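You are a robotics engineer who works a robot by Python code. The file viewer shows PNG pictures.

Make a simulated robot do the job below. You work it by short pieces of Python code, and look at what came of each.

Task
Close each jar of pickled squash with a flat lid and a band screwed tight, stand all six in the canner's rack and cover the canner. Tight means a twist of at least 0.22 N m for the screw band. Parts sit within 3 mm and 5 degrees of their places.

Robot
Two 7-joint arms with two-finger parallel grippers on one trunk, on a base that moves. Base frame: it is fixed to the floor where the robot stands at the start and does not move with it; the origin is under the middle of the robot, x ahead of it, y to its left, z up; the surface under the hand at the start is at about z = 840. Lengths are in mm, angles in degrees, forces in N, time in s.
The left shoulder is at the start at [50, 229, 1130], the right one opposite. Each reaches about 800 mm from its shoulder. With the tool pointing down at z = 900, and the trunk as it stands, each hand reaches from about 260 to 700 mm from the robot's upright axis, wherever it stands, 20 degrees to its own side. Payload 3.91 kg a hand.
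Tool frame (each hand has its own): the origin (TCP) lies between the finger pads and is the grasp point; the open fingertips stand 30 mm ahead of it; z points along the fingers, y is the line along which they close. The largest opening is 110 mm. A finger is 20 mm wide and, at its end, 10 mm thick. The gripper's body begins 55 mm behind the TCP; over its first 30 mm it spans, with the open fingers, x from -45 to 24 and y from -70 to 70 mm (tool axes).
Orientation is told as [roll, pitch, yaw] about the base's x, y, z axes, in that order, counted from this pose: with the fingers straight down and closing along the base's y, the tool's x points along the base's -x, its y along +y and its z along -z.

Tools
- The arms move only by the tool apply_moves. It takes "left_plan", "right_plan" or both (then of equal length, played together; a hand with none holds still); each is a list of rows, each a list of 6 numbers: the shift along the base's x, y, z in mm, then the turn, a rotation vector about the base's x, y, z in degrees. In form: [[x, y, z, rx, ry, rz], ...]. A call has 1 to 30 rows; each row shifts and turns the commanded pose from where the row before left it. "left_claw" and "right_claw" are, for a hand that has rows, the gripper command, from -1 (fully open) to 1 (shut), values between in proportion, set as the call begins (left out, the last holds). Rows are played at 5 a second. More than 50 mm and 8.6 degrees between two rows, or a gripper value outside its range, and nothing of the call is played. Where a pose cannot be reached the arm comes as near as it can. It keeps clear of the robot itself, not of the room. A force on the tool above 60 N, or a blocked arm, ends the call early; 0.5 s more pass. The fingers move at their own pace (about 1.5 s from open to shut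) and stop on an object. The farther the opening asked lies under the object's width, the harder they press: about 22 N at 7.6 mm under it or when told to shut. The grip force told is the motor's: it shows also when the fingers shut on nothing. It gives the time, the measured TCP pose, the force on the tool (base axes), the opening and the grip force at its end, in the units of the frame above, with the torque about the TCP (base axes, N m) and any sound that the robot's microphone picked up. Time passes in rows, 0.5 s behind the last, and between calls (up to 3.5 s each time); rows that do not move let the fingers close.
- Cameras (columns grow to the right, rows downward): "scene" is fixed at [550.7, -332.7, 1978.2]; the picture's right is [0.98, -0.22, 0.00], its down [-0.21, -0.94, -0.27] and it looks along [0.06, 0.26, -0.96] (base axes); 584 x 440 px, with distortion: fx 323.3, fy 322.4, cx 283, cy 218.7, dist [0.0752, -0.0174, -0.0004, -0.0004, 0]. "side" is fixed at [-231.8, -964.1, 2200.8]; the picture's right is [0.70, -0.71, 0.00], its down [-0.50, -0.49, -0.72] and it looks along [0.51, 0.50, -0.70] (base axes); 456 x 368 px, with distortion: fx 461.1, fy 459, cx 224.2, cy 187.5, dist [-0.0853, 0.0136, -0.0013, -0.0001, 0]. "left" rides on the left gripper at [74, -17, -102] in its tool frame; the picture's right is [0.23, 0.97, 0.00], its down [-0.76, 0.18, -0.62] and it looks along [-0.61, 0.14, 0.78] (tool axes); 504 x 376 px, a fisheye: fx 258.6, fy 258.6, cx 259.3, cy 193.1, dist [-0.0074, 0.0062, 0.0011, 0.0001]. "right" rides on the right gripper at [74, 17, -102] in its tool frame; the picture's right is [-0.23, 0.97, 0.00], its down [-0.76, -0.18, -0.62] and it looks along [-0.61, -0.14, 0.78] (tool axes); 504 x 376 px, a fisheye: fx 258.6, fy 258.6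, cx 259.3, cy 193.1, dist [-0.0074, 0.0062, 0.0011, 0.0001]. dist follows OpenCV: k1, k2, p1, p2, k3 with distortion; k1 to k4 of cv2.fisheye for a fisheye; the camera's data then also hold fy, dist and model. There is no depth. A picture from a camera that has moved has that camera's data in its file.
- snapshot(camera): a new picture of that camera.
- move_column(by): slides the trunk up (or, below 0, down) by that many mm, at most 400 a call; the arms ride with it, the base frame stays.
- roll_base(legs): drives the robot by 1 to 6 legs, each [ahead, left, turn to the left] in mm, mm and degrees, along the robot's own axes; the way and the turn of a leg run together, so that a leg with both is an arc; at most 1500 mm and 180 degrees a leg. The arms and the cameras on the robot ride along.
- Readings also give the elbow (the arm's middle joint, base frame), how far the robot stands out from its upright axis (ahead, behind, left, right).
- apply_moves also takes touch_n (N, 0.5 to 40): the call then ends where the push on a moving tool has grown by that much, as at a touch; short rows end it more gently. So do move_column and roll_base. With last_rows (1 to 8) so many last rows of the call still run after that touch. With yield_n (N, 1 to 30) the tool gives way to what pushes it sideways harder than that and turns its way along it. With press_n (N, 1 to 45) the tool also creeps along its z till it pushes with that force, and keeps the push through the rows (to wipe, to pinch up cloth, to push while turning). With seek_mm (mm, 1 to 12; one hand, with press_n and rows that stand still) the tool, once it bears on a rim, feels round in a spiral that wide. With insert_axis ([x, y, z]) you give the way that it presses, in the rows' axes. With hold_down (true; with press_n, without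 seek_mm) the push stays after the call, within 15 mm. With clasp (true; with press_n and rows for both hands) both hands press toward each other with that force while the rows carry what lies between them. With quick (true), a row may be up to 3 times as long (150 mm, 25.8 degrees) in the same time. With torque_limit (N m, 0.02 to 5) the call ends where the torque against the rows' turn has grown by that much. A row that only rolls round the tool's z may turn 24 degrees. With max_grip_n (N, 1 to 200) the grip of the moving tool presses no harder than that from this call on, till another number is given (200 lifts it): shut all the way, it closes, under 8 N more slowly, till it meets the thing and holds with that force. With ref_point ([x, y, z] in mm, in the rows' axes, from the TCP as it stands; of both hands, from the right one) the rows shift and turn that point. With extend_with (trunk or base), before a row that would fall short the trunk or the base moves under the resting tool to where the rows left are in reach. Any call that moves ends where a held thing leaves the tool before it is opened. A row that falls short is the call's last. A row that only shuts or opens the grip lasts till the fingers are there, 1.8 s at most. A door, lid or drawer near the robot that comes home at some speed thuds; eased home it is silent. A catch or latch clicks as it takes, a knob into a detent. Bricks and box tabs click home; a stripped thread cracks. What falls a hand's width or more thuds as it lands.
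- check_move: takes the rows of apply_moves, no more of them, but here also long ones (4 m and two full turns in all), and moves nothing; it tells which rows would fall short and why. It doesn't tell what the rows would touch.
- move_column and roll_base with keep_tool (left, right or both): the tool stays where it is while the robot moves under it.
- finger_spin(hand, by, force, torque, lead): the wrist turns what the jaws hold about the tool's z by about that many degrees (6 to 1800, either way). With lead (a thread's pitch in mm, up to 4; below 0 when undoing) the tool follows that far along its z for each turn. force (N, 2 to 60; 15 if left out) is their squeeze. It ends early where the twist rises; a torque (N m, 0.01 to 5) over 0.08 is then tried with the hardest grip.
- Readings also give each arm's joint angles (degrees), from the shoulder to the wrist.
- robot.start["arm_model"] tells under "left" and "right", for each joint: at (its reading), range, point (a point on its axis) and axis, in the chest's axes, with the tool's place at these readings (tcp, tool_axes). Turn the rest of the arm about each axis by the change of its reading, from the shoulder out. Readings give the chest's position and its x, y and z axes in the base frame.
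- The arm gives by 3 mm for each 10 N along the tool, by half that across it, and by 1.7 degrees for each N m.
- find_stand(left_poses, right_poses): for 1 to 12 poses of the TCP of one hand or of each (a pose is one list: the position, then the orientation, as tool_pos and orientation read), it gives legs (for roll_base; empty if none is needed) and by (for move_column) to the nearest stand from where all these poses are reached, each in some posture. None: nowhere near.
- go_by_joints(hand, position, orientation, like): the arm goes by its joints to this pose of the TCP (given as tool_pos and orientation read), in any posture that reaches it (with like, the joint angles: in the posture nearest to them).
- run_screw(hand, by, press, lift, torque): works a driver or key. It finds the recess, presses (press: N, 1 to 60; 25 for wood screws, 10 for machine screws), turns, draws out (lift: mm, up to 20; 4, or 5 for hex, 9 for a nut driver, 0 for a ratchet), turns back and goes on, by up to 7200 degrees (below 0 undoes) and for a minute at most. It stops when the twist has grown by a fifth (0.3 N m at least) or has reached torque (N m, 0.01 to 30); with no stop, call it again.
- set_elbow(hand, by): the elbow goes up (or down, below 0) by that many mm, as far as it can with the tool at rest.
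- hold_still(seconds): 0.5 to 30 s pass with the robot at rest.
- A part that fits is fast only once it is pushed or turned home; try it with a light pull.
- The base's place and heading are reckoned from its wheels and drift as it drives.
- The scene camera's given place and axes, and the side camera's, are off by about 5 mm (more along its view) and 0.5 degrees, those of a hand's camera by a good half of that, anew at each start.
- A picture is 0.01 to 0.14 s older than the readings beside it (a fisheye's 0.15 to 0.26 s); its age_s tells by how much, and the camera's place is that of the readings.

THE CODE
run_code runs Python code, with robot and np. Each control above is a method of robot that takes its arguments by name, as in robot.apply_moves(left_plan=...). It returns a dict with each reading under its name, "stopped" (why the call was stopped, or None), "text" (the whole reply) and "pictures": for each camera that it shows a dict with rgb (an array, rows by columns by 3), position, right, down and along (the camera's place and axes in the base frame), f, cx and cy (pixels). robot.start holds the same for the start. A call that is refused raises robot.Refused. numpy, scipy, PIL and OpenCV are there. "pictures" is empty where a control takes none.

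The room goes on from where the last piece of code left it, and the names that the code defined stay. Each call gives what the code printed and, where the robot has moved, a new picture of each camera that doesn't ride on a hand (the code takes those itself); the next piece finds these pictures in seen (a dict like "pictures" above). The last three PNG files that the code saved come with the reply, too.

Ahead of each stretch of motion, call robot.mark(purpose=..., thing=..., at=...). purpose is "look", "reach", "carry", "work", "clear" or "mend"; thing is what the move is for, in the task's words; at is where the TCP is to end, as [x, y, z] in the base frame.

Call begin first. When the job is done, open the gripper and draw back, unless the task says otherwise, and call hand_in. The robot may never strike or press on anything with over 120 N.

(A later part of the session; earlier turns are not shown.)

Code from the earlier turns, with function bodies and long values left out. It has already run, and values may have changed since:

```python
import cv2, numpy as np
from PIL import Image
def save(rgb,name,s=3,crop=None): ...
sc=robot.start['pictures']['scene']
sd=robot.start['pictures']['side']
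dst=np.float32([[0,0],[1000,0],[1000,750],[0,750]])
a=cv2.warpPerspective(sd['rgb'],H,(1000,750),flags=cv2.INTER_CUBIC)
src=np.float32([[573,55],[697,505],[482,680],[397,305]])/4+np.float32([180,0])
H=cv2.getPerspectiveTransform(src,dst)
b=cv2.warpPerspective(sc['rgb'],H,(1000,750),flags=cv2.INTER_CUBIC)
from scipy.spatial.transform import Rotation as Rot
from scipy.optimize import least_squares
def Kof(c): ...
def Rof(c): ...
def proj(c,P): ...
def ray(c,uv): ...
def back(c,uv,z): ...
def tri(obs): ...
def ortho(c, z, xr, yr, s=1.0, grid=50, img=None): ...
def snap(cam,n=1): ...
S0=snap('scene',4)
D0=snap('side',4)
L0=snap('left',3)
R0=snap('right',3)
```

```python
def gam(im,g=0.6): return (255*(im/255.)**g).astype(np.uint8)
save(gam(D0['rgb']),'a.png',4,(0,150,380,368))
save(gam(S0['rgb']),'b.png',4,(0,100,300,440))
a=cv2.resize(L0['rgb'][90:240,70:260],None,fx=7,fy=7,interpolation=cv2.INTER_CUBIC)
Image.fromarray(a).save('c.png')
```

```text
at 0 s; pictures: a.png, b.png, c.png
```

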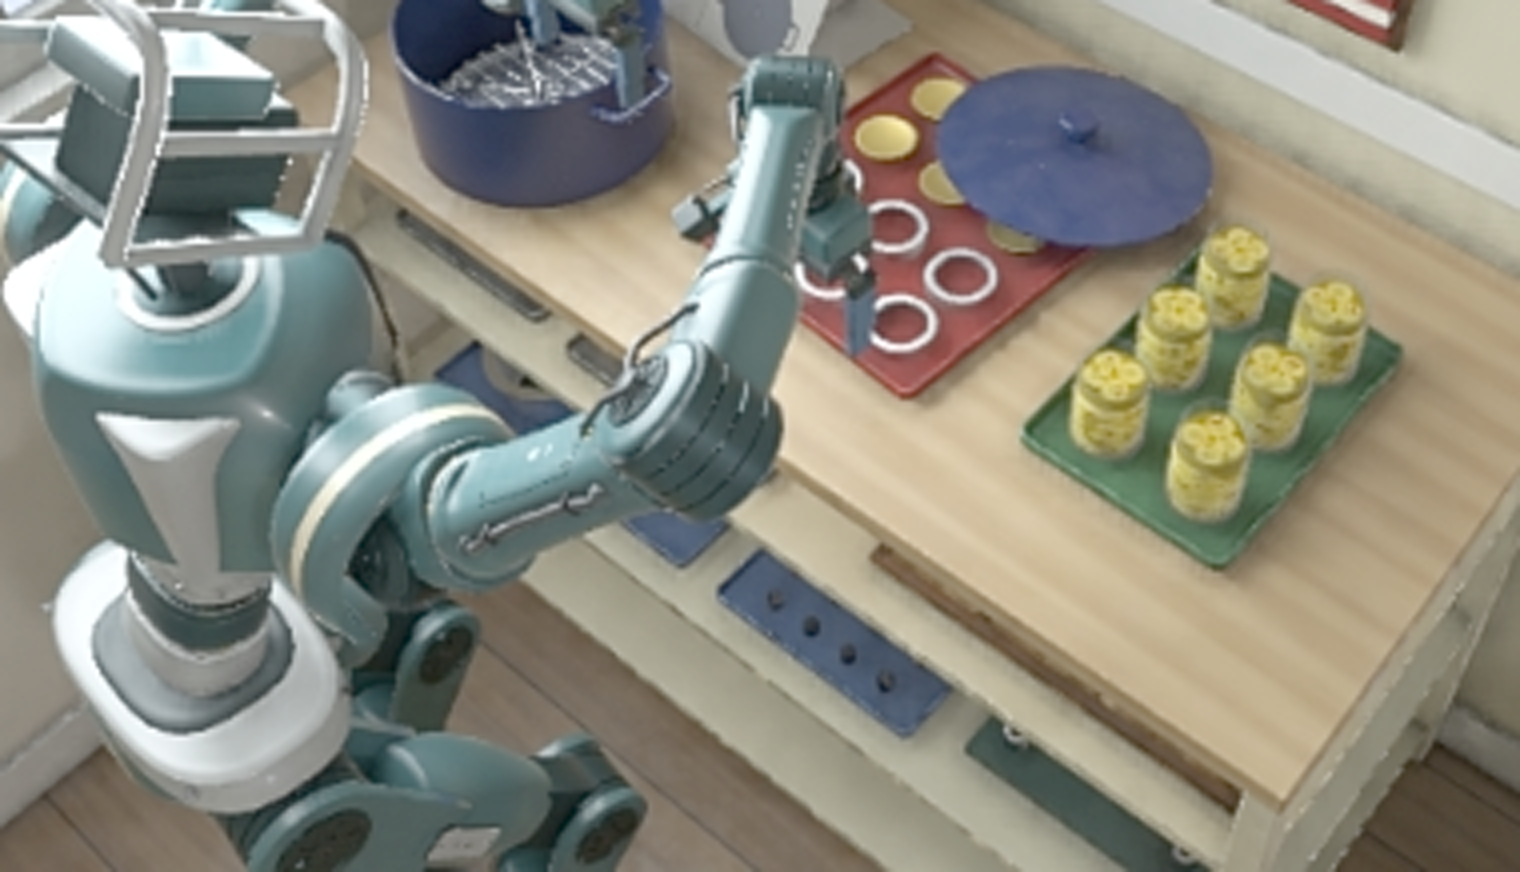

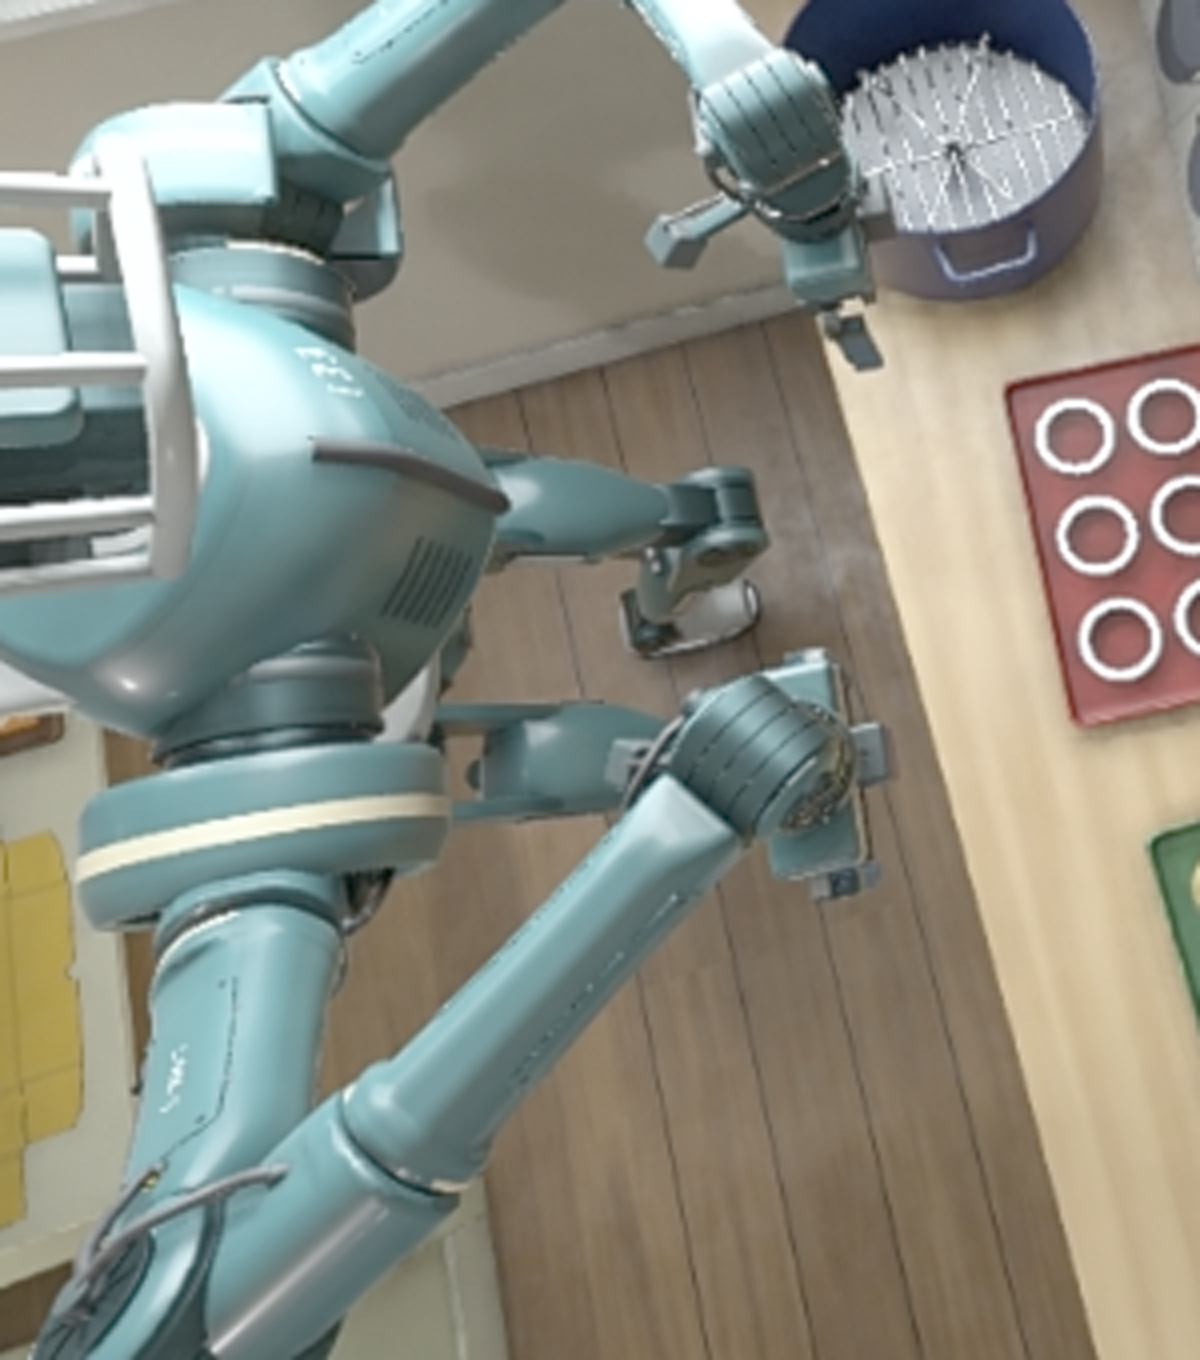

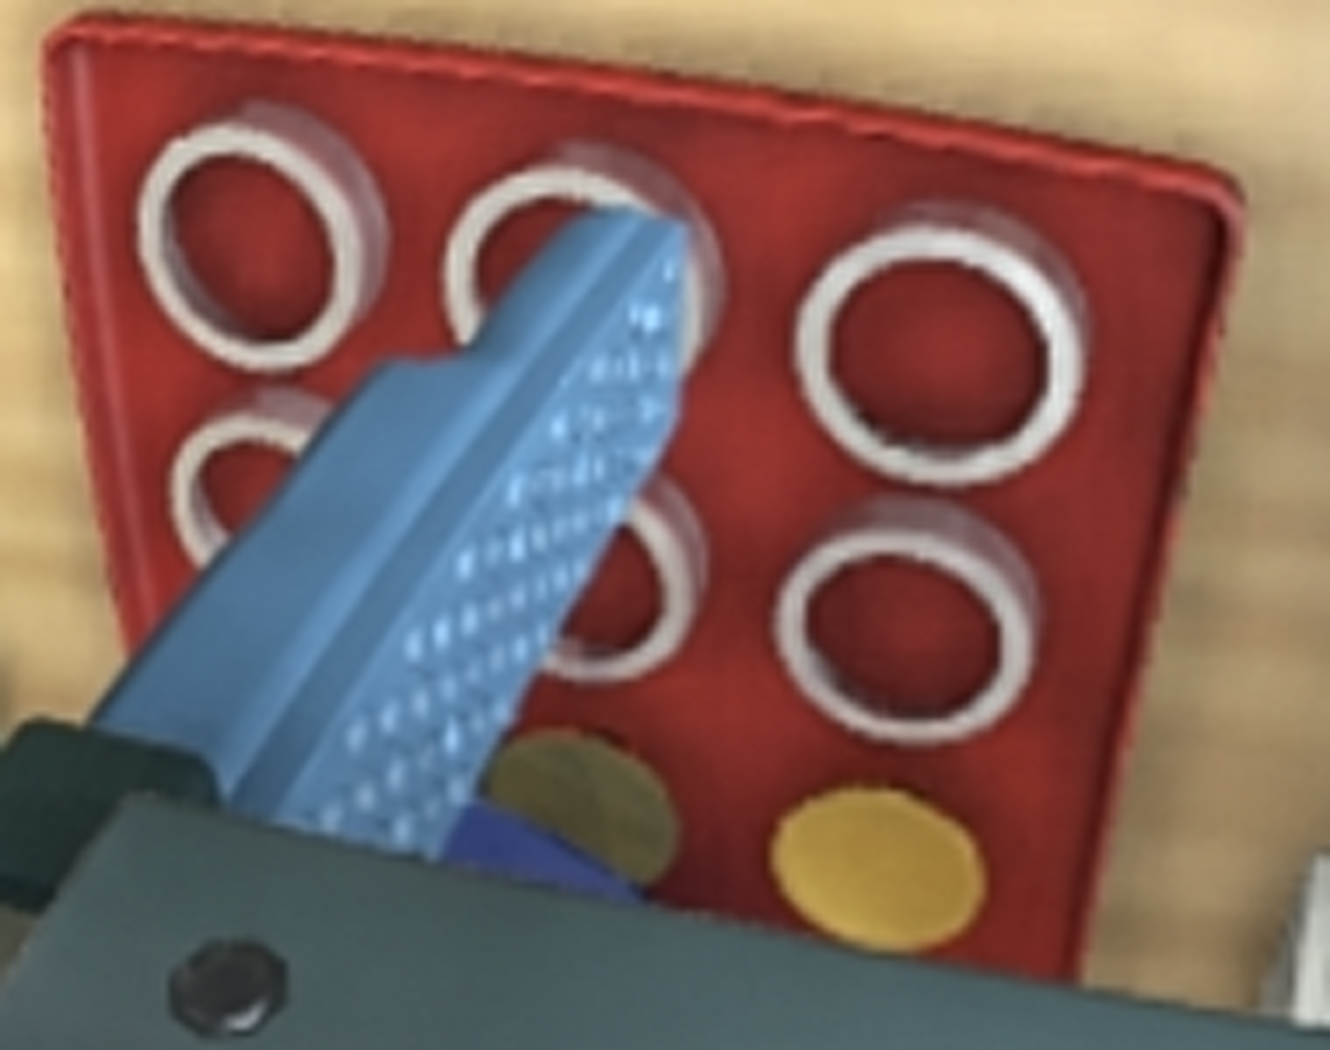

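```python
def px(x,y,s,ox=0,oy=0): return np.array([(x+.5)/s-.5+ox,(y+.5)/s-.5+oy])
print('Lknee axis',tri([(S0,px(728,545,4,0,100)),(D0,px(445,652,4,0,150))]))
print('Lknee front',back(S0,px(767,525,4,0,100),400),back(S0,px(767,525,4,0,100),350))
print('toe',back(S0,px(762,605,4,0,100),20))
print('Rknee axis side',back(D0,px(607,838,4,0,150),400))
def o2p(c,q,r,z=840,xr1=1100,yr1=600): return proj(c,[xr1-r,yr1-q,z])
print('lid',tri([(S0,o2p(S0,575,350)),(D0,o2p(D0,558,334)),(L0,o2p(L0,585,130,xr1=900))]))
print('band',tri([(S0,o2p(S0,767,525)),(D0,o2p(D0,751,509)),(L0,o2p(L0,781,311,xr1=900)),(R0,o2p(R0,766,308,xr1=900))]))
print('tray corner',tri([(S0,o2p(S0,833,579)),(D0,o2p(D0,823,571)),(L0,o2p(L0,846,371,xr1=900)),(R0,o2p(R0,833,372,xr1=900))]))
print('card corner',tri([(S0,o2p(S0,448,373)),(L0,o2p(L0,453,169,xr1=900)),(R0,o2p(R0,450,171,xr1=900))]))
print('knob',tri([(S0,o2p(S0,728,209)),(D0,o2p(D0,692,173))]))
print('jar',tri([(S0,o2p(S0,993,475)),(D0,o2p(D0,940,410)),(L0,o2p(L0,1115,203,xr1=900)),(R0,o2p(R0,1030,187,xr1=900))]))
for p in [[870,-130,930],[835,25,880],[835,-160,880],[830,-480,930],[830,-370,930]]:
    print(p,robot.find_stand(right_poses=[p+[0,0,0]])['text'])
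```

```text
Lknee axis (array([151.9936248 , 101.49064153, 451.27590367]), [array([0.3, 0.3]), array([-0.5, -0.2])])
Lknee front [[187.42949552 132.88006444 400.        ]] [[175.92048194 147.63041498 350.        ]]
toe [[ 74.69889711 122.43519718  20.        ]]
Rknee axis side [[ 153.77565768 -164.55444015  400.        ]]
lid (array([744.28805108,  18.34130865, 867.93404427]), [array([-0.4, -0.5]), array([0.3, 0.5]), array([-0.2,  0.7])])
band (array([ 575.4385923 , -168.40533558,  864.23585484]), [array([ 0.1, -0.7]), array([0.4, 0.5]), array([-1.1, -0.3]), array([ 1.1, -0.1])])
tray corner (array([ 520.88007573, -233.13959488,  856.10016198]), [array([-0.2, -0.3]), array([0.4, 0.1]), array([ 0.1, -0.9]), array([0.2, 0.7])])
card corner (array([726.27924691, 147.60518333, 844.32439402]), [array([0.1, 0.6]), array([ 0.8, -0.2]), array([0.4, 0.4])])
knob (array([ 868.36344884, -138.98335351,  910.69777742]), [array([-0.6, -0.4]), array([0.6, 0. ])])
jar (array([ 622.0383133 , -385.4266384 ,  933.33244084]), [array([ 0.8, -1.1]), array([-0.3,  1.2]), array([-1.4,  0.1]), array([0.6, 0.4])])
[870, -130, 930] legs: [[75.0, 0.0, 0.0], [0.0, 0.0, 60.0]]
by: 0.0
[835, 25, 880] legs: [[75.0, 75.0, 0.0], [0.0, 0.0, 60.0]]
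by: 0.0
[835, -160, 880] legs: [[75.0, -75.0, 0.0], [0.0, 0.0, 60.0]]
by: 0.0
[830, -480, 930] legs: [[75.0, -375.0, 0.0], [0.0, 0.0, 60.0]]
by: 0.0
[830, -370, 930] legs: [[75.0, -225.0, 0.0], [0.0, 0.0, 60.0]]
by: 0.0
at 0 s; pictures: scene, side
```

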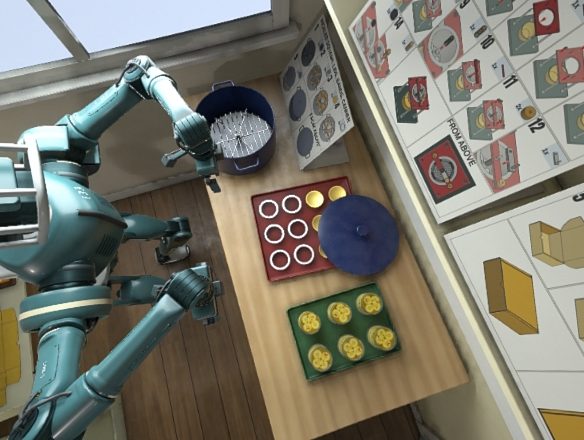

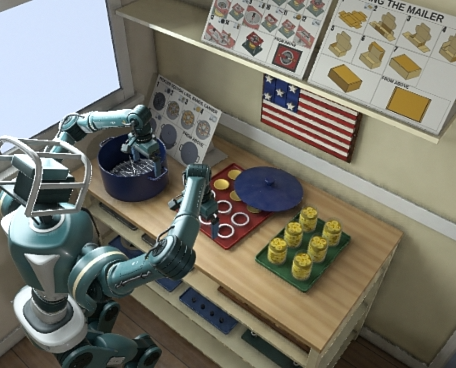

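```python
# table frame: front edge
e0=np.array([452,-718.]); e1=np.array([338,550.]); u=(e1-e0)/np.linalg.norm(e1-e0); nrm=np.array([u[1],-u[0]]); print(u,nrm,np.degrees(np.arctan2(nrm[1],nrm[0])))
def depthline(c,uv,zs):
    return [(z,round(float((back(c,uv,z)[0][:2]-e0)@nrm))) for z in zs]
zs=[100,200,300,400,500,600,700,840]
for nm,p in [('top',(1000,610)),('s1',(1000,705)),('s2',(900,745)),('s3',(800,795))]:
    print(nm,depthline(D0,px(*p,4,0,150),zs))
for nm,p in [('outer',(740,88)),('mid',(740,110)),('top',(740,168))]:
    print('R',nm,depthline(R0,px(*p,2.5),zs))
save(gam(R0['rgb']),'a.png',4,(80,0,480,140))
save(gam(S0['rgb']),'b.png',10,(305,185,410,285))
save(gam(D0['rgb']),'c.png',10,(225,155,315,220))
```

```text
[-0.0895442   0.99598285] [0.99598285 0.0895442 ] 5.137385766776507
top [(100, 378), (200, 327), (300, 275), (400, 224), (500, 172), (600, 121), (700, 69), (840, -3)]
s1 [(100, 268), (200, 222), (300, 176), (400, 130), (500, 83), (600, 37), (700, -9), (840, -74)]
s2 [(100, 146), (200, 106), (300, 65), (400, 25), (500, -16), (600, -56), (700, -96), (840, -153)]
s3 [(100, 18), (200, -17), (300, -51), (400, -85), (500, -120), (600, -154), (700, -188), (840, -236)]
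R outer [(100, 13), (200, 4), (300, -6), (400, -15), (500, -25), (600, -34), (700, -44), (840, -57)]
R mid [(100, 51), (200, 38), (300, 25), (400, 13), (500, 0), (600, -13), (700, -26), (840, -44)]
R top [(100, 153), (200, 131), (300, 110), (400, 88), (500, 66), (600, 44), (700, 23), (840, -8)]
at 0 s; pictures: a.png, b.png, c.png
```

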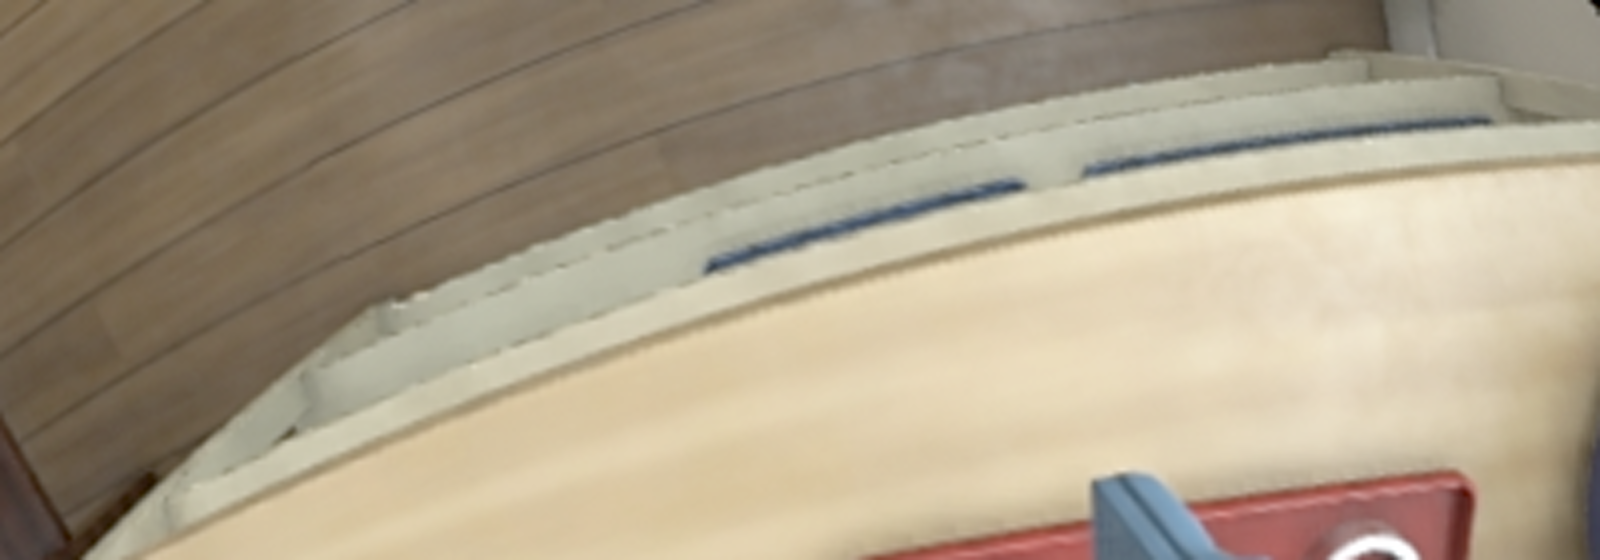

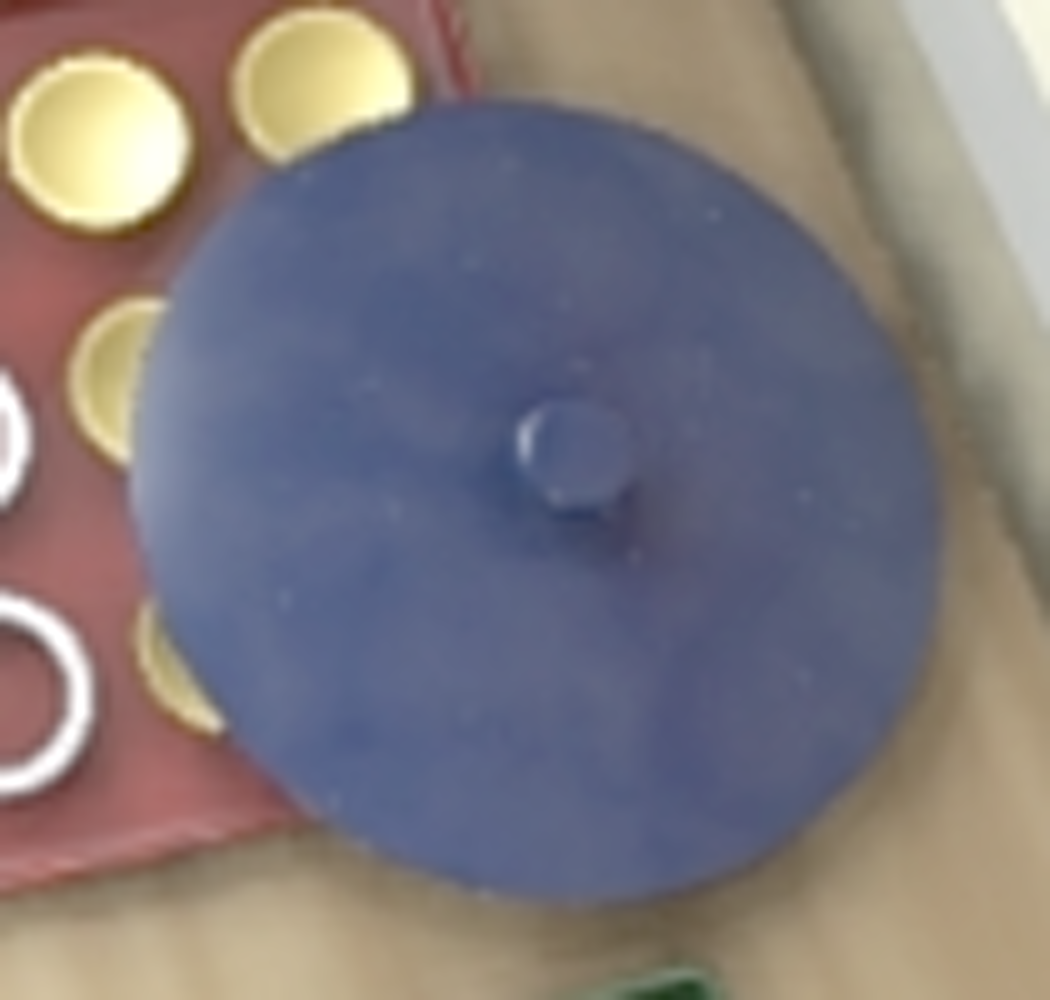

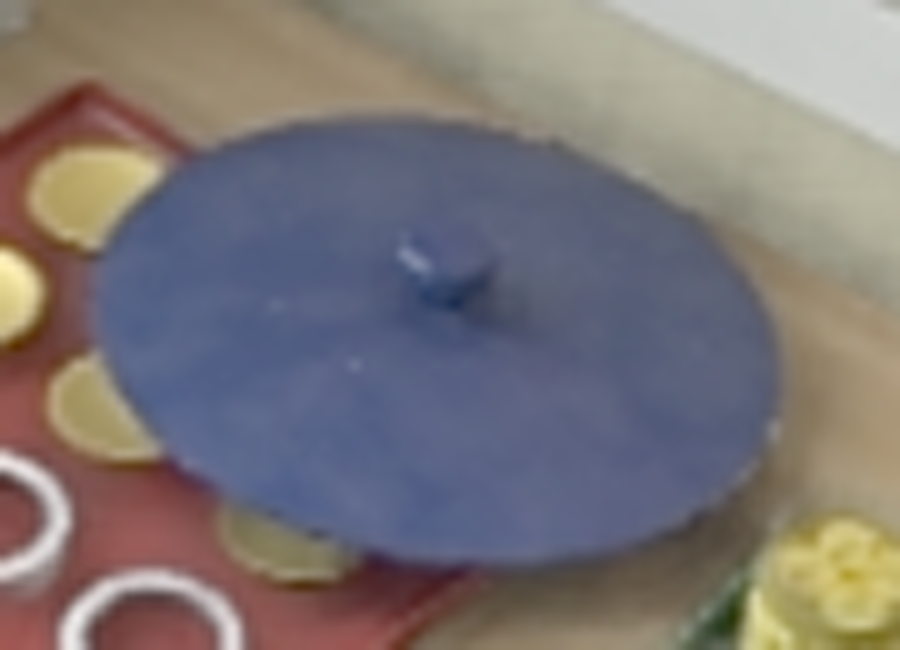

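```python
from scipy.ndimage import map_coordinates, gaussian_filter
def circ(p,n=72,ang=None):
    # p: x,y,z,r,(tx,ty slopes of normal)
    nn=np.array([p[4],p[5],1.]) if len(p)>4 else np.array([0,0,1.]); nn=nn/np.linalg.norm(nn)
    a=np.cross([0,1,0],nn); a/=np.linalg.norm(a); b=np.cross(nn,a)
    t=np.linspace(0,2*np.pi,n,endpoint=False) if ang is None else np.radians(ang)
    return np.array(p[:3])+p[3]*(np.cos(t)[:,None]*a+np.sin(t)[:,None]*b)
def cdist(c,p,uv):
    nn=np.array([p[4],p[5],1.]) if len(p)>4 else np.array([0,0,1.])
    r=ray(c,uv); t=((np.array(p[:3])-c['position'])@nn)/(r@nn)
    P=c['position']+r*t[:,None]; d=P-np.array(p[:3]); q=np.array(p[:3])+d/np.linalg.norm(d,axis=1)[:,None]*p[3]
    return np.linalg.norm(d,axis=1)-p[3]
def edges(c,p,feat,w=3,sign=0,n=90,thr=0,ang=None,ridge=False):
    P=circ(p,n,ang); uv=proj(c,P); q=list(p); q[3]=p[3]+1; nv=proj(c,circ(q,n,ang))-uv; nv/=np.linalg.norm(nv,axis=1)[:,None]
    s=np.arange(-w,w+.01,.1); pts=uv[:,None]+nv[:,None]*s[None,:,None]
    v=map_coordinates(feat,[pts[...,1],pts[...,0]],order=3,mode='nearest')
    g=v if ridge else np.gradient(v,axis=1)*10
    g=np.abs(g) if sign==0 else g*sign
    k=g.argmax(1); m=g.max(1); ok=(k>1)&(k<len(s)-2)&(m>thr)&(uv[:,0]>2)&(uv[:,1]>2)&(uv[:,0]<feat.shape[1]-3)&(uv[:,1]<feat.shape[0]-3)
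    return pts[np.arange(len(P)),k][ok]
def show(c,name,s=3,crop=None,circs=(),pts=(),g=0.8,ret=False):
    im=gam(c['rgb'],g); ox,oy=(crop[0],crop[1]) if crop else (0,0)
    if crop: im=im[crop[1]:crop[3],crop[0]:crop[2]]
    im=cv2.resize(im,None,fx=s,fy=s,interpolation=cv2.INTER_CUBIC)
    f=lambda uv:((np.asarray(uv)-[ox,oy]+.5)*s-.5)
    for p in circs:
        for q in f(proj(c,circ(p,48))): cv2.circle(im,(int(round(q[0])),int(round(q[1]))),1,(255,0,255),-1)
    for q in pts:
        q=f(q); cv2.circle(im,(int(round(q[0])),int(round(q[1]))),2,(0,255,0),-1)
    if ret: return im
    Image.fromarray(im).save(name)
def fblue(c): im=c['rgb'].astype(float); return gaussian_filter(im[...,2]-im[...,0],0.5)
p=[857,-140,868,142,0,0]
for w in (7,4,2.5):
    E=[(c,edges(c,p,fblue(c),w,-1,thr=4)) for c in (S0,D0)]
    r=least_squares(lambda p:np.concatenate([cdist(c,p,e) for c,e in E]),p,loss='soft_l1',x_scale=[1,1,1,1,.01,.01]); p=r.x
print('cover',np.round(p,3),np.std(r.fun)); cover0=p
# canner rim from hand-picked points
ptsL=[px(*q,2.5) for q in [(1060,259),(1150,292),(1193,400),(1165,505),(1090,580),(815,612),(776,520),(790,440),(850,360),(950,285)]]
ptsS=[px(*q,4,180,0) for q in [(215,343),(320,385),(378,480),(345,575),(250,622),(190,632),(75,425),(130,368)]]
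ptsD=[px(*q,4,80,60) for q in [(72,390),(100,335),(170,302),(100,440),(170,468),(250,455),(345,370),(325,325)]]
E=[(L0,ptsL),(S0,ptsS),(D0,ptsD)]
r=least_squares(lambda p:np.concatenate([cdist(c,p,np.array(e)) for c,e in E]),[520,310,1000,138]); print('canner',r.x,np.round(r.fun,1)); can0=r.x
show(S0,'a.png',4,(180,60,420,300),[cover0,can0,[*can0[:2],840,can0[3]]])
show(D0,'b.png',4,(80,110,330,250),[cover0,can0,[*can0[:2],840,can0[3]]])
show(L0,'c.png',5,(270,60,490,260),[can0,[*can0[:2],840,can0[3]]])
```

```text
cover [ 8.59586e+02 -1.41947e+02  8.80377e+02  1.43196e+02  1.07000e-01
 -3.00000e-03] 1.5763176272160944
canner [523.47088997 309.44750485 994.44627257 136.36705318] [ 0.8 -0.7 -4.6 -1.1 -8.8  0.8  0.9  3.4  0.8  1.1  3.2 -6.   0.8  2.1
 -4.9  1.8 -0.   2.3  2.4  7.1  2.9 -2.2  0.6 -6.4  1.2  2.3]
at 0 s; pictures: a.png, b.png, c.png
```

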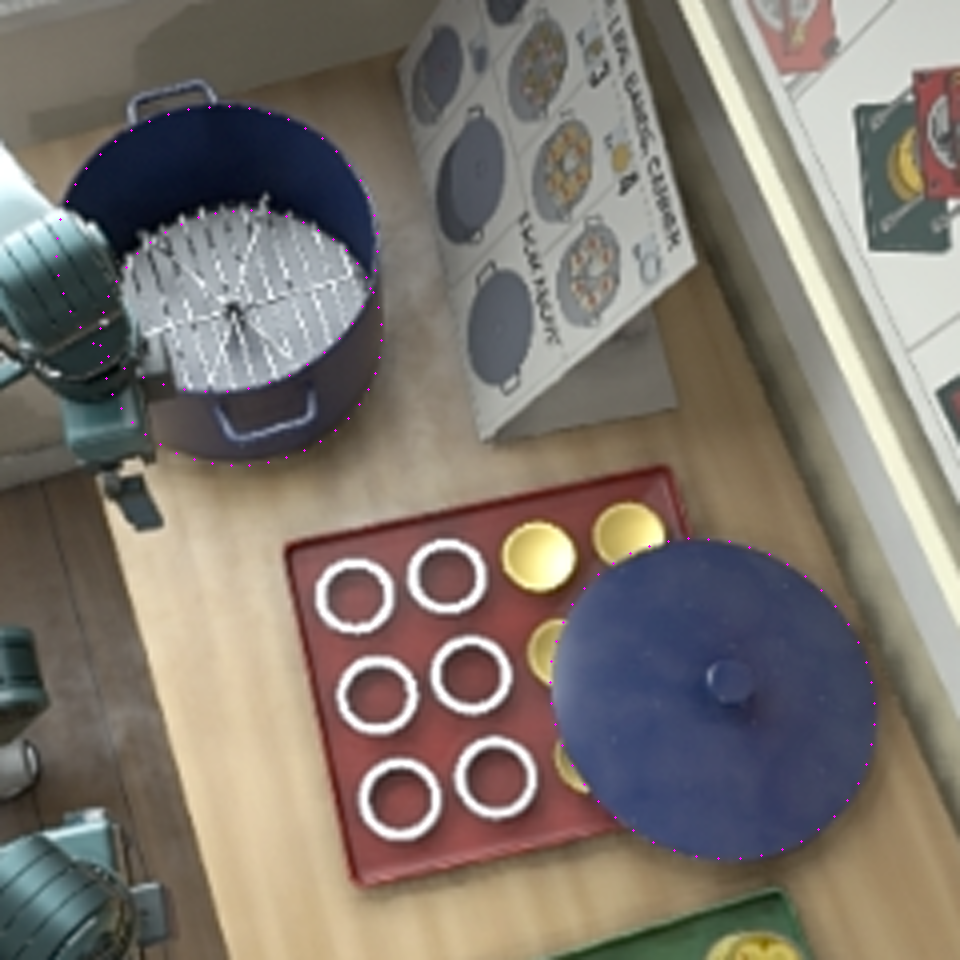

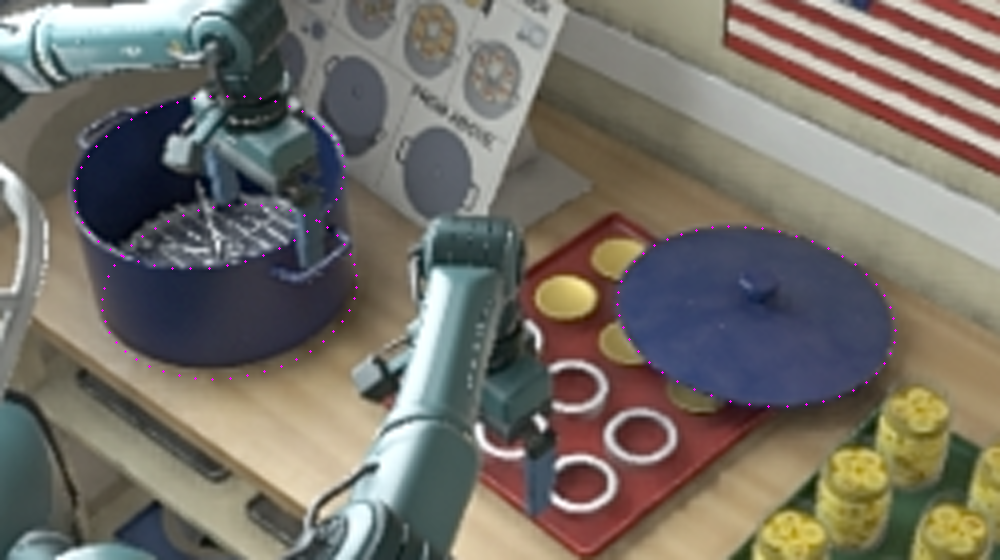

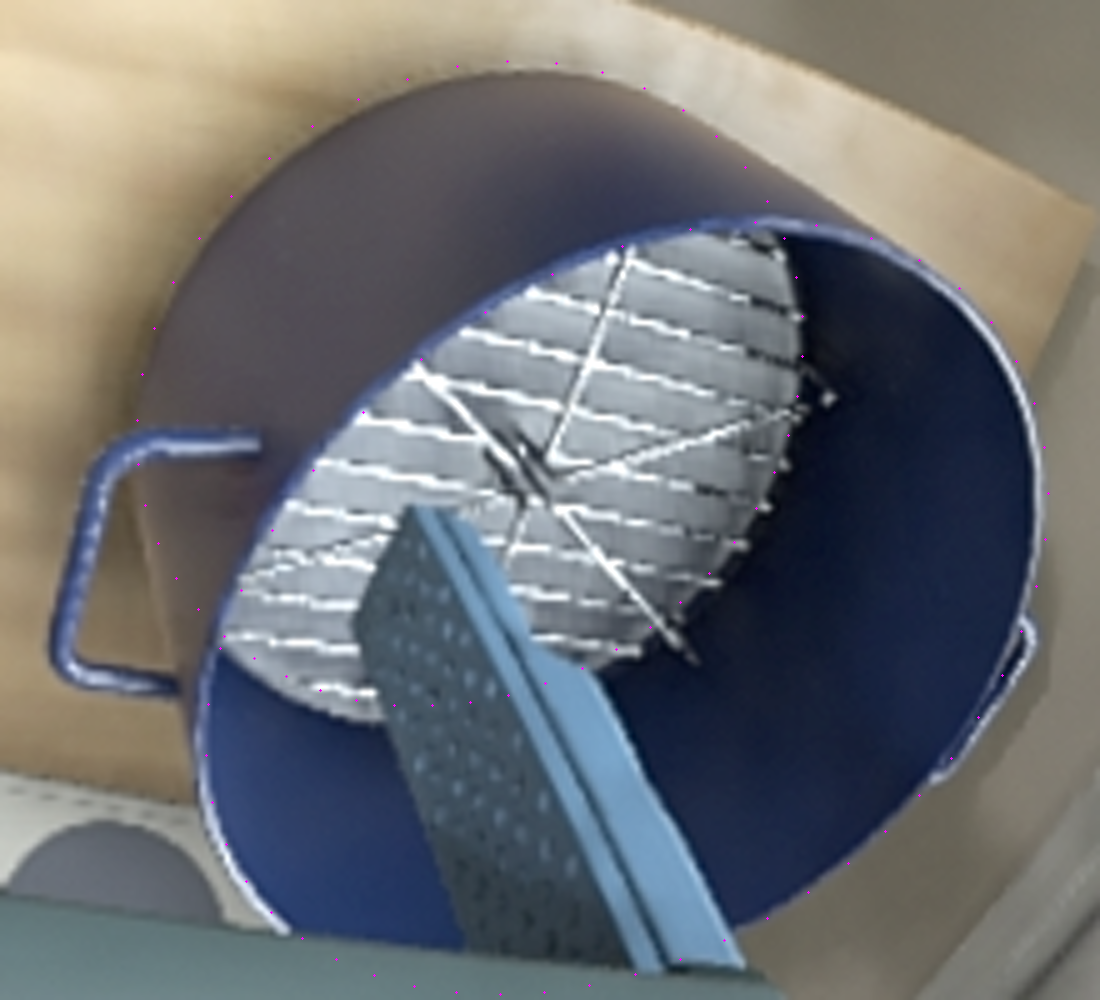

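```python
def planeint(c1,a1,b1,c2,a2,b2):
    n2=np.cross(ray(c2,a2)[0],ray(c2,b2)[0]); out=[]
    for uv in (a1,b1):
        r=ray(c1,uv)[0]; t=((c2['position']-c1['position'])@n2)/(r@n2); out.append(c1['position']+t*r)
    return np.round(out)
print('wall shelf',planeint(S0,px(590,5,4,180,0),px(1005,950,4,180,0),D0,px(630,0,4,80,60),px(1200,225,4,80,60)))
print('card top',tri([(S0,px(697,505,4,180,0)),(D0,px(568,205,4,80,60))]))
Image.fromarray(np.hstack([ortho(S0,935,(560,900),(-560,-310),3),ortho(D0,935,(560,900),(-560,-310),3)])).save('a.png')
show(R0,'b.png',10,(150,165,270,255))
show(L0,'c.png',9,(0,105,80,240))
AM=robot.start['arm_model']
def fk(h,q,allp=False):
    m=AM[h]; R=np.eye(3); t=np.zeros(3); pts=[];axs=[]
    for i in range(7):
        a=np.array(m['axis'][i]); a=a/np.linalg.norm(a); p=np.array(m['point'][i])
        pts.append(R@p+t); axs.append(R@a)
        Ri=Rot.from_rotvec(a*np.radians(q[i]-m['at'][i])).as_matrix()
        t=t+R@(p-Ri@p); R=R@Ri
    P=R@np.array(m['tcp'])+t; T=R@np.array(m['tool_axes']).T
    return (P,T,np.array(pts),np.array(axs)) if allp else (P,T)
Rdown=np.diag([-1.,1,-1])
def ori2R(o): return Rot.from_euler('xyz',o,degrees=True).as_matrix()@Rdown
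def R2ori(R): return Rot.from_matrix(R@Rdown.T).as_euler('xyz',degrees=True)
def RZ(a): return Rot.from_euler('z',a,degrees=True).as_matrix()
def RY(a): return Rot.from_euler('y',a,degrees=True).as_matrix()
def RX(a): return Rot.from_euler('x',a,degrees=True).as_matrix()
def Rt(yaw,tilt=0):
    # camera on the far side (heading yaw), fingers tilted forward by tilt from straight down
    return RZ(yaw)@RY(-tilt)@RZ(180)@Rdown
def ik(h,P,R,q0,it=80,qref=None):
    rg=np.array(AM[h]['range']); q=np.array(q0,float)
    for k in range(it):
        p,T,pts,axs=fk(h,q,True)
        e=np.r_[P-p,200*Rot.from_matrix(R@T.T).as_rotvec()]
        J=np.vstack([np.cross(axs,p-pts).T,200*axs.T])
        mid=rg.mean(1); half=(rg[:,1]-rg[:,0])/2; x=(q-mid)/half
        W=1/(1+20*x**8); Jp=(W[:,None]*J.T)@np.linalg.inv(J@(W[:,None]*J.T)+25*np.eye(6))
        dq=Jp@e+(np.eye(7)-Jp@J)@(-0.15*x**5)
        dq=np.degrees(dq); dq*=min(1,15/max(1e-9,np.abs(dq).max()))
        q=np.clip(q+dq,rg[:,0],rg[:,1])
    p,T=fk(h,q); return q,np.linalg.norm(p-P),np.degrees(np.linalg.norm(Rot.from_matrix(R@T.T).as_rotvec()))
print(np.round(Rt(0,80),2))
for h in('left','right'): print(fk(h,AM[h]['at'])[0])
```

```text
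wall shelf [[ 779.  260. 1427.]
 [ 819. -273. 1438.]]
card top (array([ 870.12228529,  136.26135513, 1117.83374396]), [array([-0.6, -0.6]), array([0.6, 0.2])])
[[ 0.17 -0.    0.98]
 [-0.   -1.    0.  ]
 [ 0.98 -0.   -0.17]]
[444.6  83.2  10.6]
[ 387.4 -255.4   12.6]
at 0 s; pictures: a.png, b.png, c.png
```

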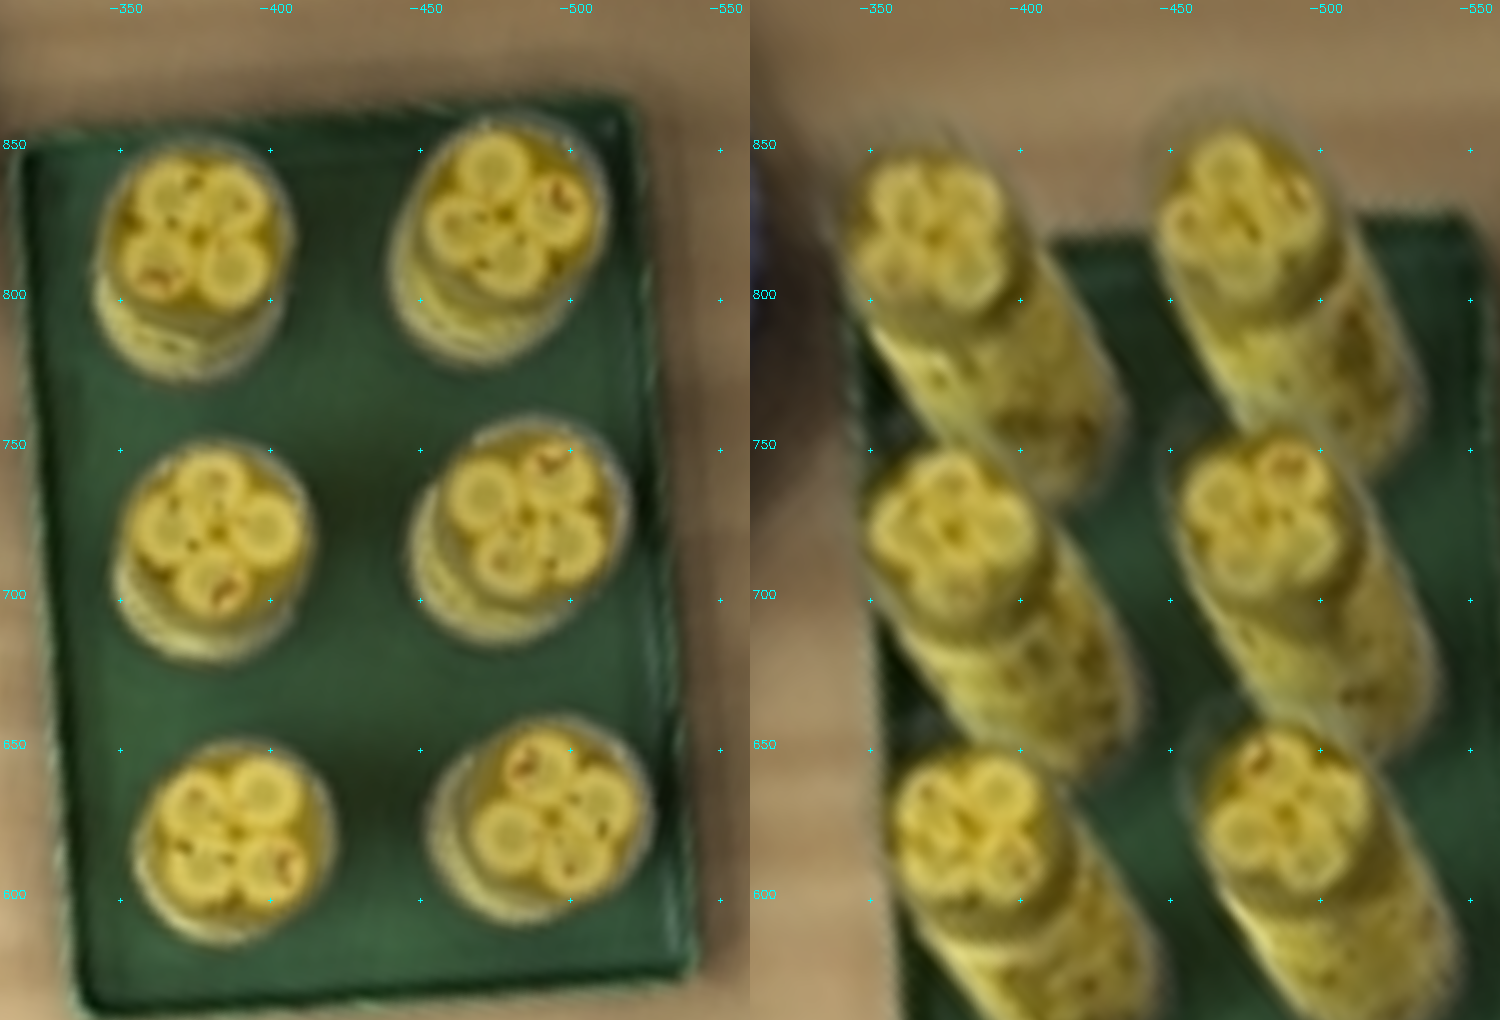

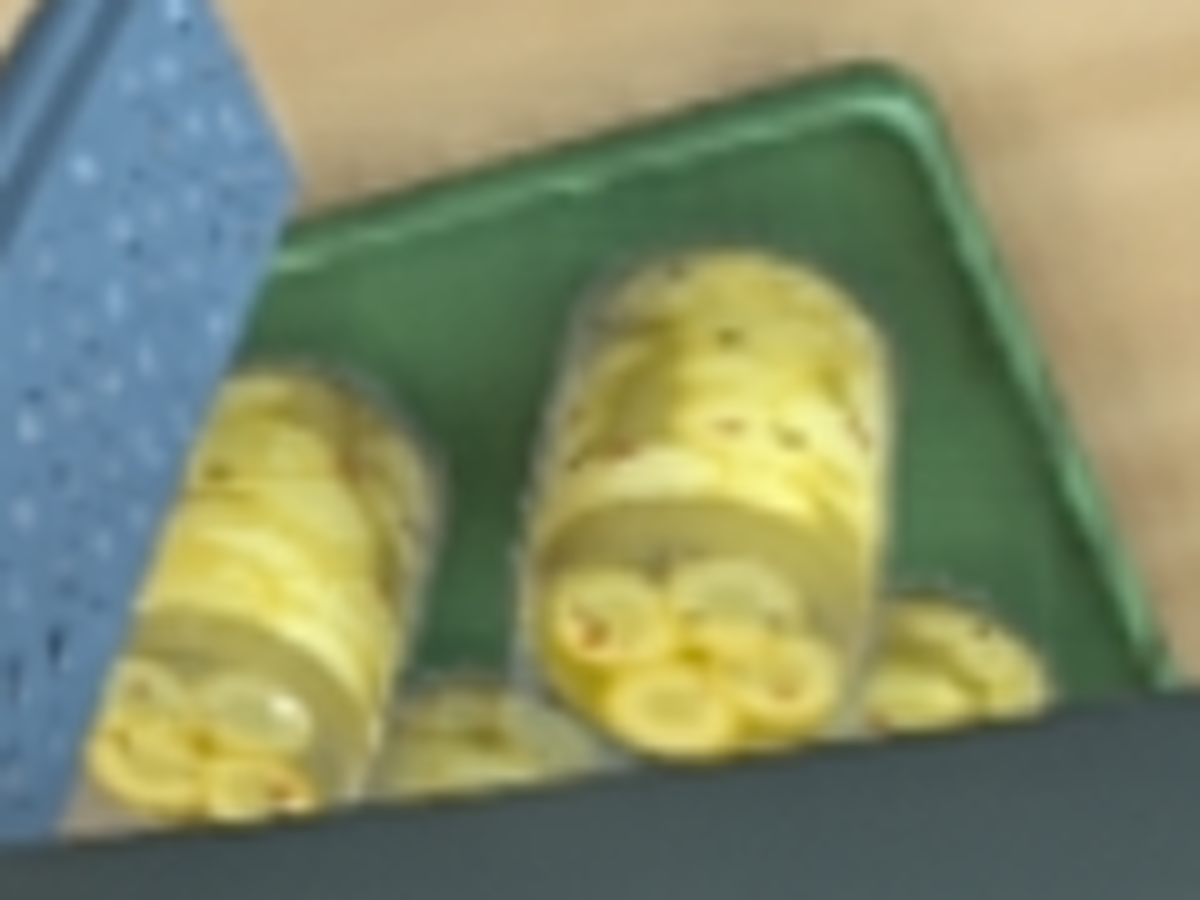

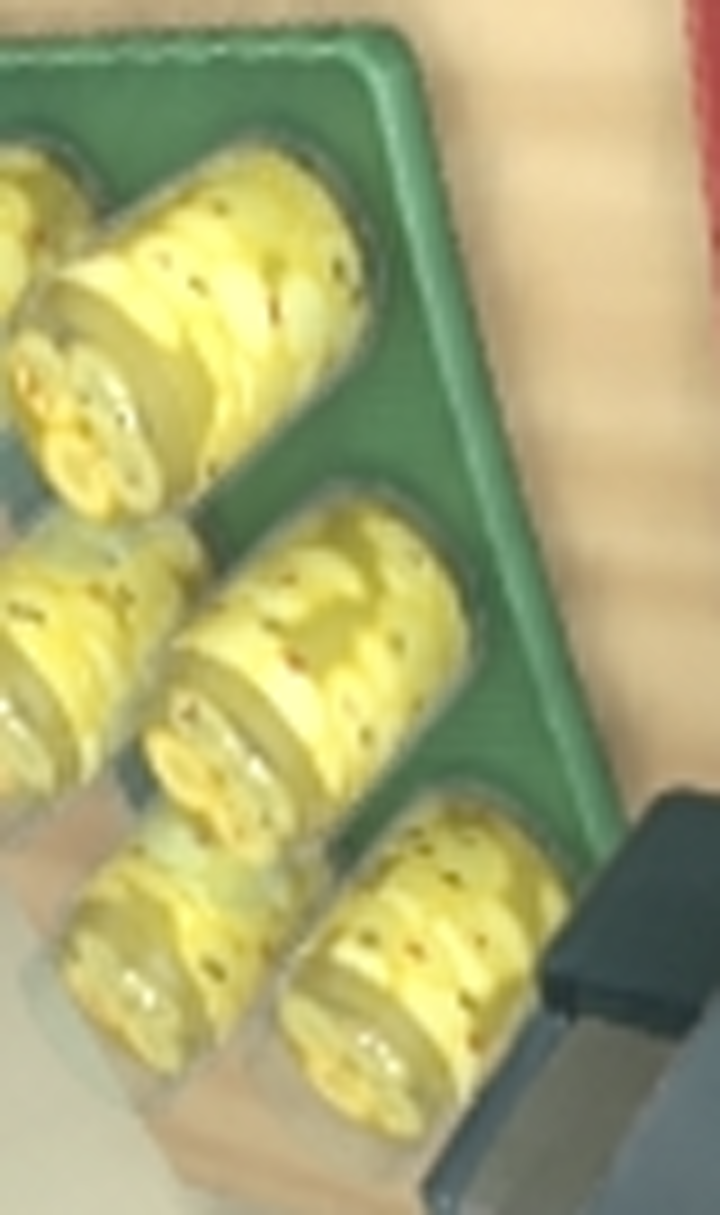

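```python
qn={'left':[40,30,-30,80,0,60,0],'right':[40,30,30,80,0,60,0]}
for h in qn: 
    p,T,pts,axs=fk(h,qn[h],True); print(h,p.round(),T.round(2)[:,2],pts[3].round())
print([ (e,round(np.linalg.norm(fk('left',[0,0,0,e,0,0,0],True)[2][5]-[50,229,0]))) for e in (2,15,25,35,45,60,120,144)])
def test(stand,h,P,R,q0=None):
    bx,by,hd,c=stand; Rb=RZ(hd); Pc=Rb.T@(np.array(P,float)-[bx,by,1129+c]); Rc=Rb.T@R
    q,e,a=ik(h,Pc,Rc,qn[h] if q0 is None else q0)
    w=Pc-190*Rc[:,2]; d=np.linalg.norm(w-[50,229 if h=='left' else -229,0])
    el=Rb@fk(h,q,True)[2][3]+[bx,by,1129+c]
    return f"d={d:.0f} e={e:.0f}/{a:.0f} q={np.round(q).astype(int)} el={el.round()}"
for stand in [(215,-70,3,80)]:
    print(stand)
    for (x,y) in [(831,20),(745,20),(831,-170)]:
        R=Rt(25,25); print('lid',x,y,test(stand,'right',np.array([x,y,866])-22*R[:,2],R))
    for (x,y) in [(622,-387),(827,-478),(627,-492)]:
        R=Rt(-10,25); print('jartop',x,y,test(stand,'right',np.array([x,y,950])-22*R[:,2],R))
        R=Rt(3,78); print('side',x,y,test(stand,'right',np.array([x,y,890])-10*R[:,2],R))
    for yw in (30,50,70,90):
        R=Rt(yw,78); print('work',yw,test(stand,'right',np.array([490,-200,890])-10*R[:,2],R))
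    R=Rt(-25,35); print('knob',test(stand,'left',np.array([868,-139,900])-15*R[:,2],R))
    R=Rt(-25,0); print('band',test(stand,'left',[662,-168,880],R))
    print('work',test(stand,'left',[490,-200,970],R))
    for a in (35,95,155,215,275,335):
        for z in (985,1125):
            print('slot',a,z,test(stand,'left',[523+88*np.cos(np.radians(a)),310+88*np.sin(np.radians(a)),z],Rt(a if a<100 else a-180 if a<280 else a-360,0)))
```

```text
left [539. 159.   2.] [ 0.1  -0.66  0.74] [ 239.  375. -198.]
right [ 400. -535.  168.] [-0.1   0.1   0.99] [ 233. -393. -191.]
[(2, 611), (15, 610), (25, 604), (35, 594), (45, 579), (60, 548), (120, 340), (144, 227)]
(215, -70, 3, 80)
lid 831 20 d=569 e=0/0 q=[  76   -2  -97   50 -112   55   39] el=[ 575. -250. 1133.]
lid 745 20 d=500 e=0/0 q=[  79    6 -104   78 -121   60   61] el=[ 581. -293. 1146.]
lid 831 -170 d=504 e=0/0 q=[  75   30  -94   76 -113   54   32] el=[ 552. -421. 1136.]
jartop 622 -387 d=276 e=0/0 q=[ -34  115    9  134 -124   50   86] el=[ 383. -570. 1309.]
side 622 -387 d=331 e=0/0 q=[ -30    1   22  122 -120   24  -50] el=[ 138. -314.  932.]
jartop 827 -478 d=495 e=0/0 q=[  77   61  -83   79 -109   63   35] el=[ 453. -550. 1173.]
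side 827 -478 d=490 e=0/0 q=[   7   24   11   81 -116   21  -43] el=[ 338. -424.  933.]
jartop 627 -492 d=325 e=0/0 q=[ -29   71   26  123 -121   75   38] el=[ 263. -593. 1119.]
side 627 -492 d=379 e=0/0 q=[-26  11  35 111 -97  32 -62] el=[ 161. -371.  930.]
work 30 d=281 e=0/0 q=[ -54   22  -10  133  -64    5 -113] el=[  61. -420. 1023.]
work 50 d=296 e=0/0 q=[-46   2  12 130 -91  55 -88] el=[  69. -321.  980.]
work 70 d=326 e=0/0 q=[-36  17  10 123 -83  66 -86] el=[ 124. -399.  959.]
work 90 d=364 e=0/0 q=[-23  44  -8 115 -63  63 -94] el=[ 220. -512.  993.]
knob d=584 e=0/0 q=[  77   -8  -97   42 -114   46   32] el=[ 551.  115. 1137.]
band d=543 e=0/0 q=[  74  -10  -96   62 -102   80   46] el=[ 547.  104. 1126.]
work d=435 e=0/0 q=[ 87 -12 -97  97 -93  84  81] el=[ 555.   92. 1192.]
slot 35 985 d=397 e=0/0 q=[ 83  79 -88 106 -93  85  59] el=[ 314.  466. 1200.]
slot 35 1125 d=410 e=0/0 q=[ 125   76 -111  103  -79  101   59] el=[ 318.  461. 1256.]
slot 95 985 d=355 e=0/0 q=[ -2 113 -22 117 -77  59 111] el=[ 260.  450. 1324.]
slot 95 1125 d=369 e=0/0 q=[ 14 121 -16 113 -62  79 104] el=[ 220.  428. 1364.]
slot 155 985 d=268 e=0/0 q=[ 30 113 -51 135 -88  63   2] el=[ 194.  450. 1309.]
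slot 155 1125 d=286 e=0/0 q=[ 38 123 -30 132 -63  82  -7] el=[ 154.  421. 1347.]
slot 215 985 d=224 e=4/0 q=[ -3 107 -13 144 -93  66  86] el=[ 262.  459. 1296.]
slot 215 1125 d=245 e=0/0 q=[ 19 120  -4 140 -58  79  73] el=[ 206.  428. 1361.]
slot 275 985 d=286 e=0/0 q=[ 80  73 -86 132 -96  87 150] el=[ 344.  458. 1191.]
slot 275 1125 d=303 e=0/0 q=[ 130   70 -112  128  -70   95  148] el=[ 338.  451. 1283.]
slot 335 985 d=369 e=0/0 q=[ 89  70 -95 113 -93  85  16] el=[ 363.  452. 1205.]
slot 335 1125 d=382 e=0/0 q=[ 123   67 -110  110  -75   96   14] el=[ 359.  445. 1279.]
at 0 s; pictures: none, as the robot has not moved
```

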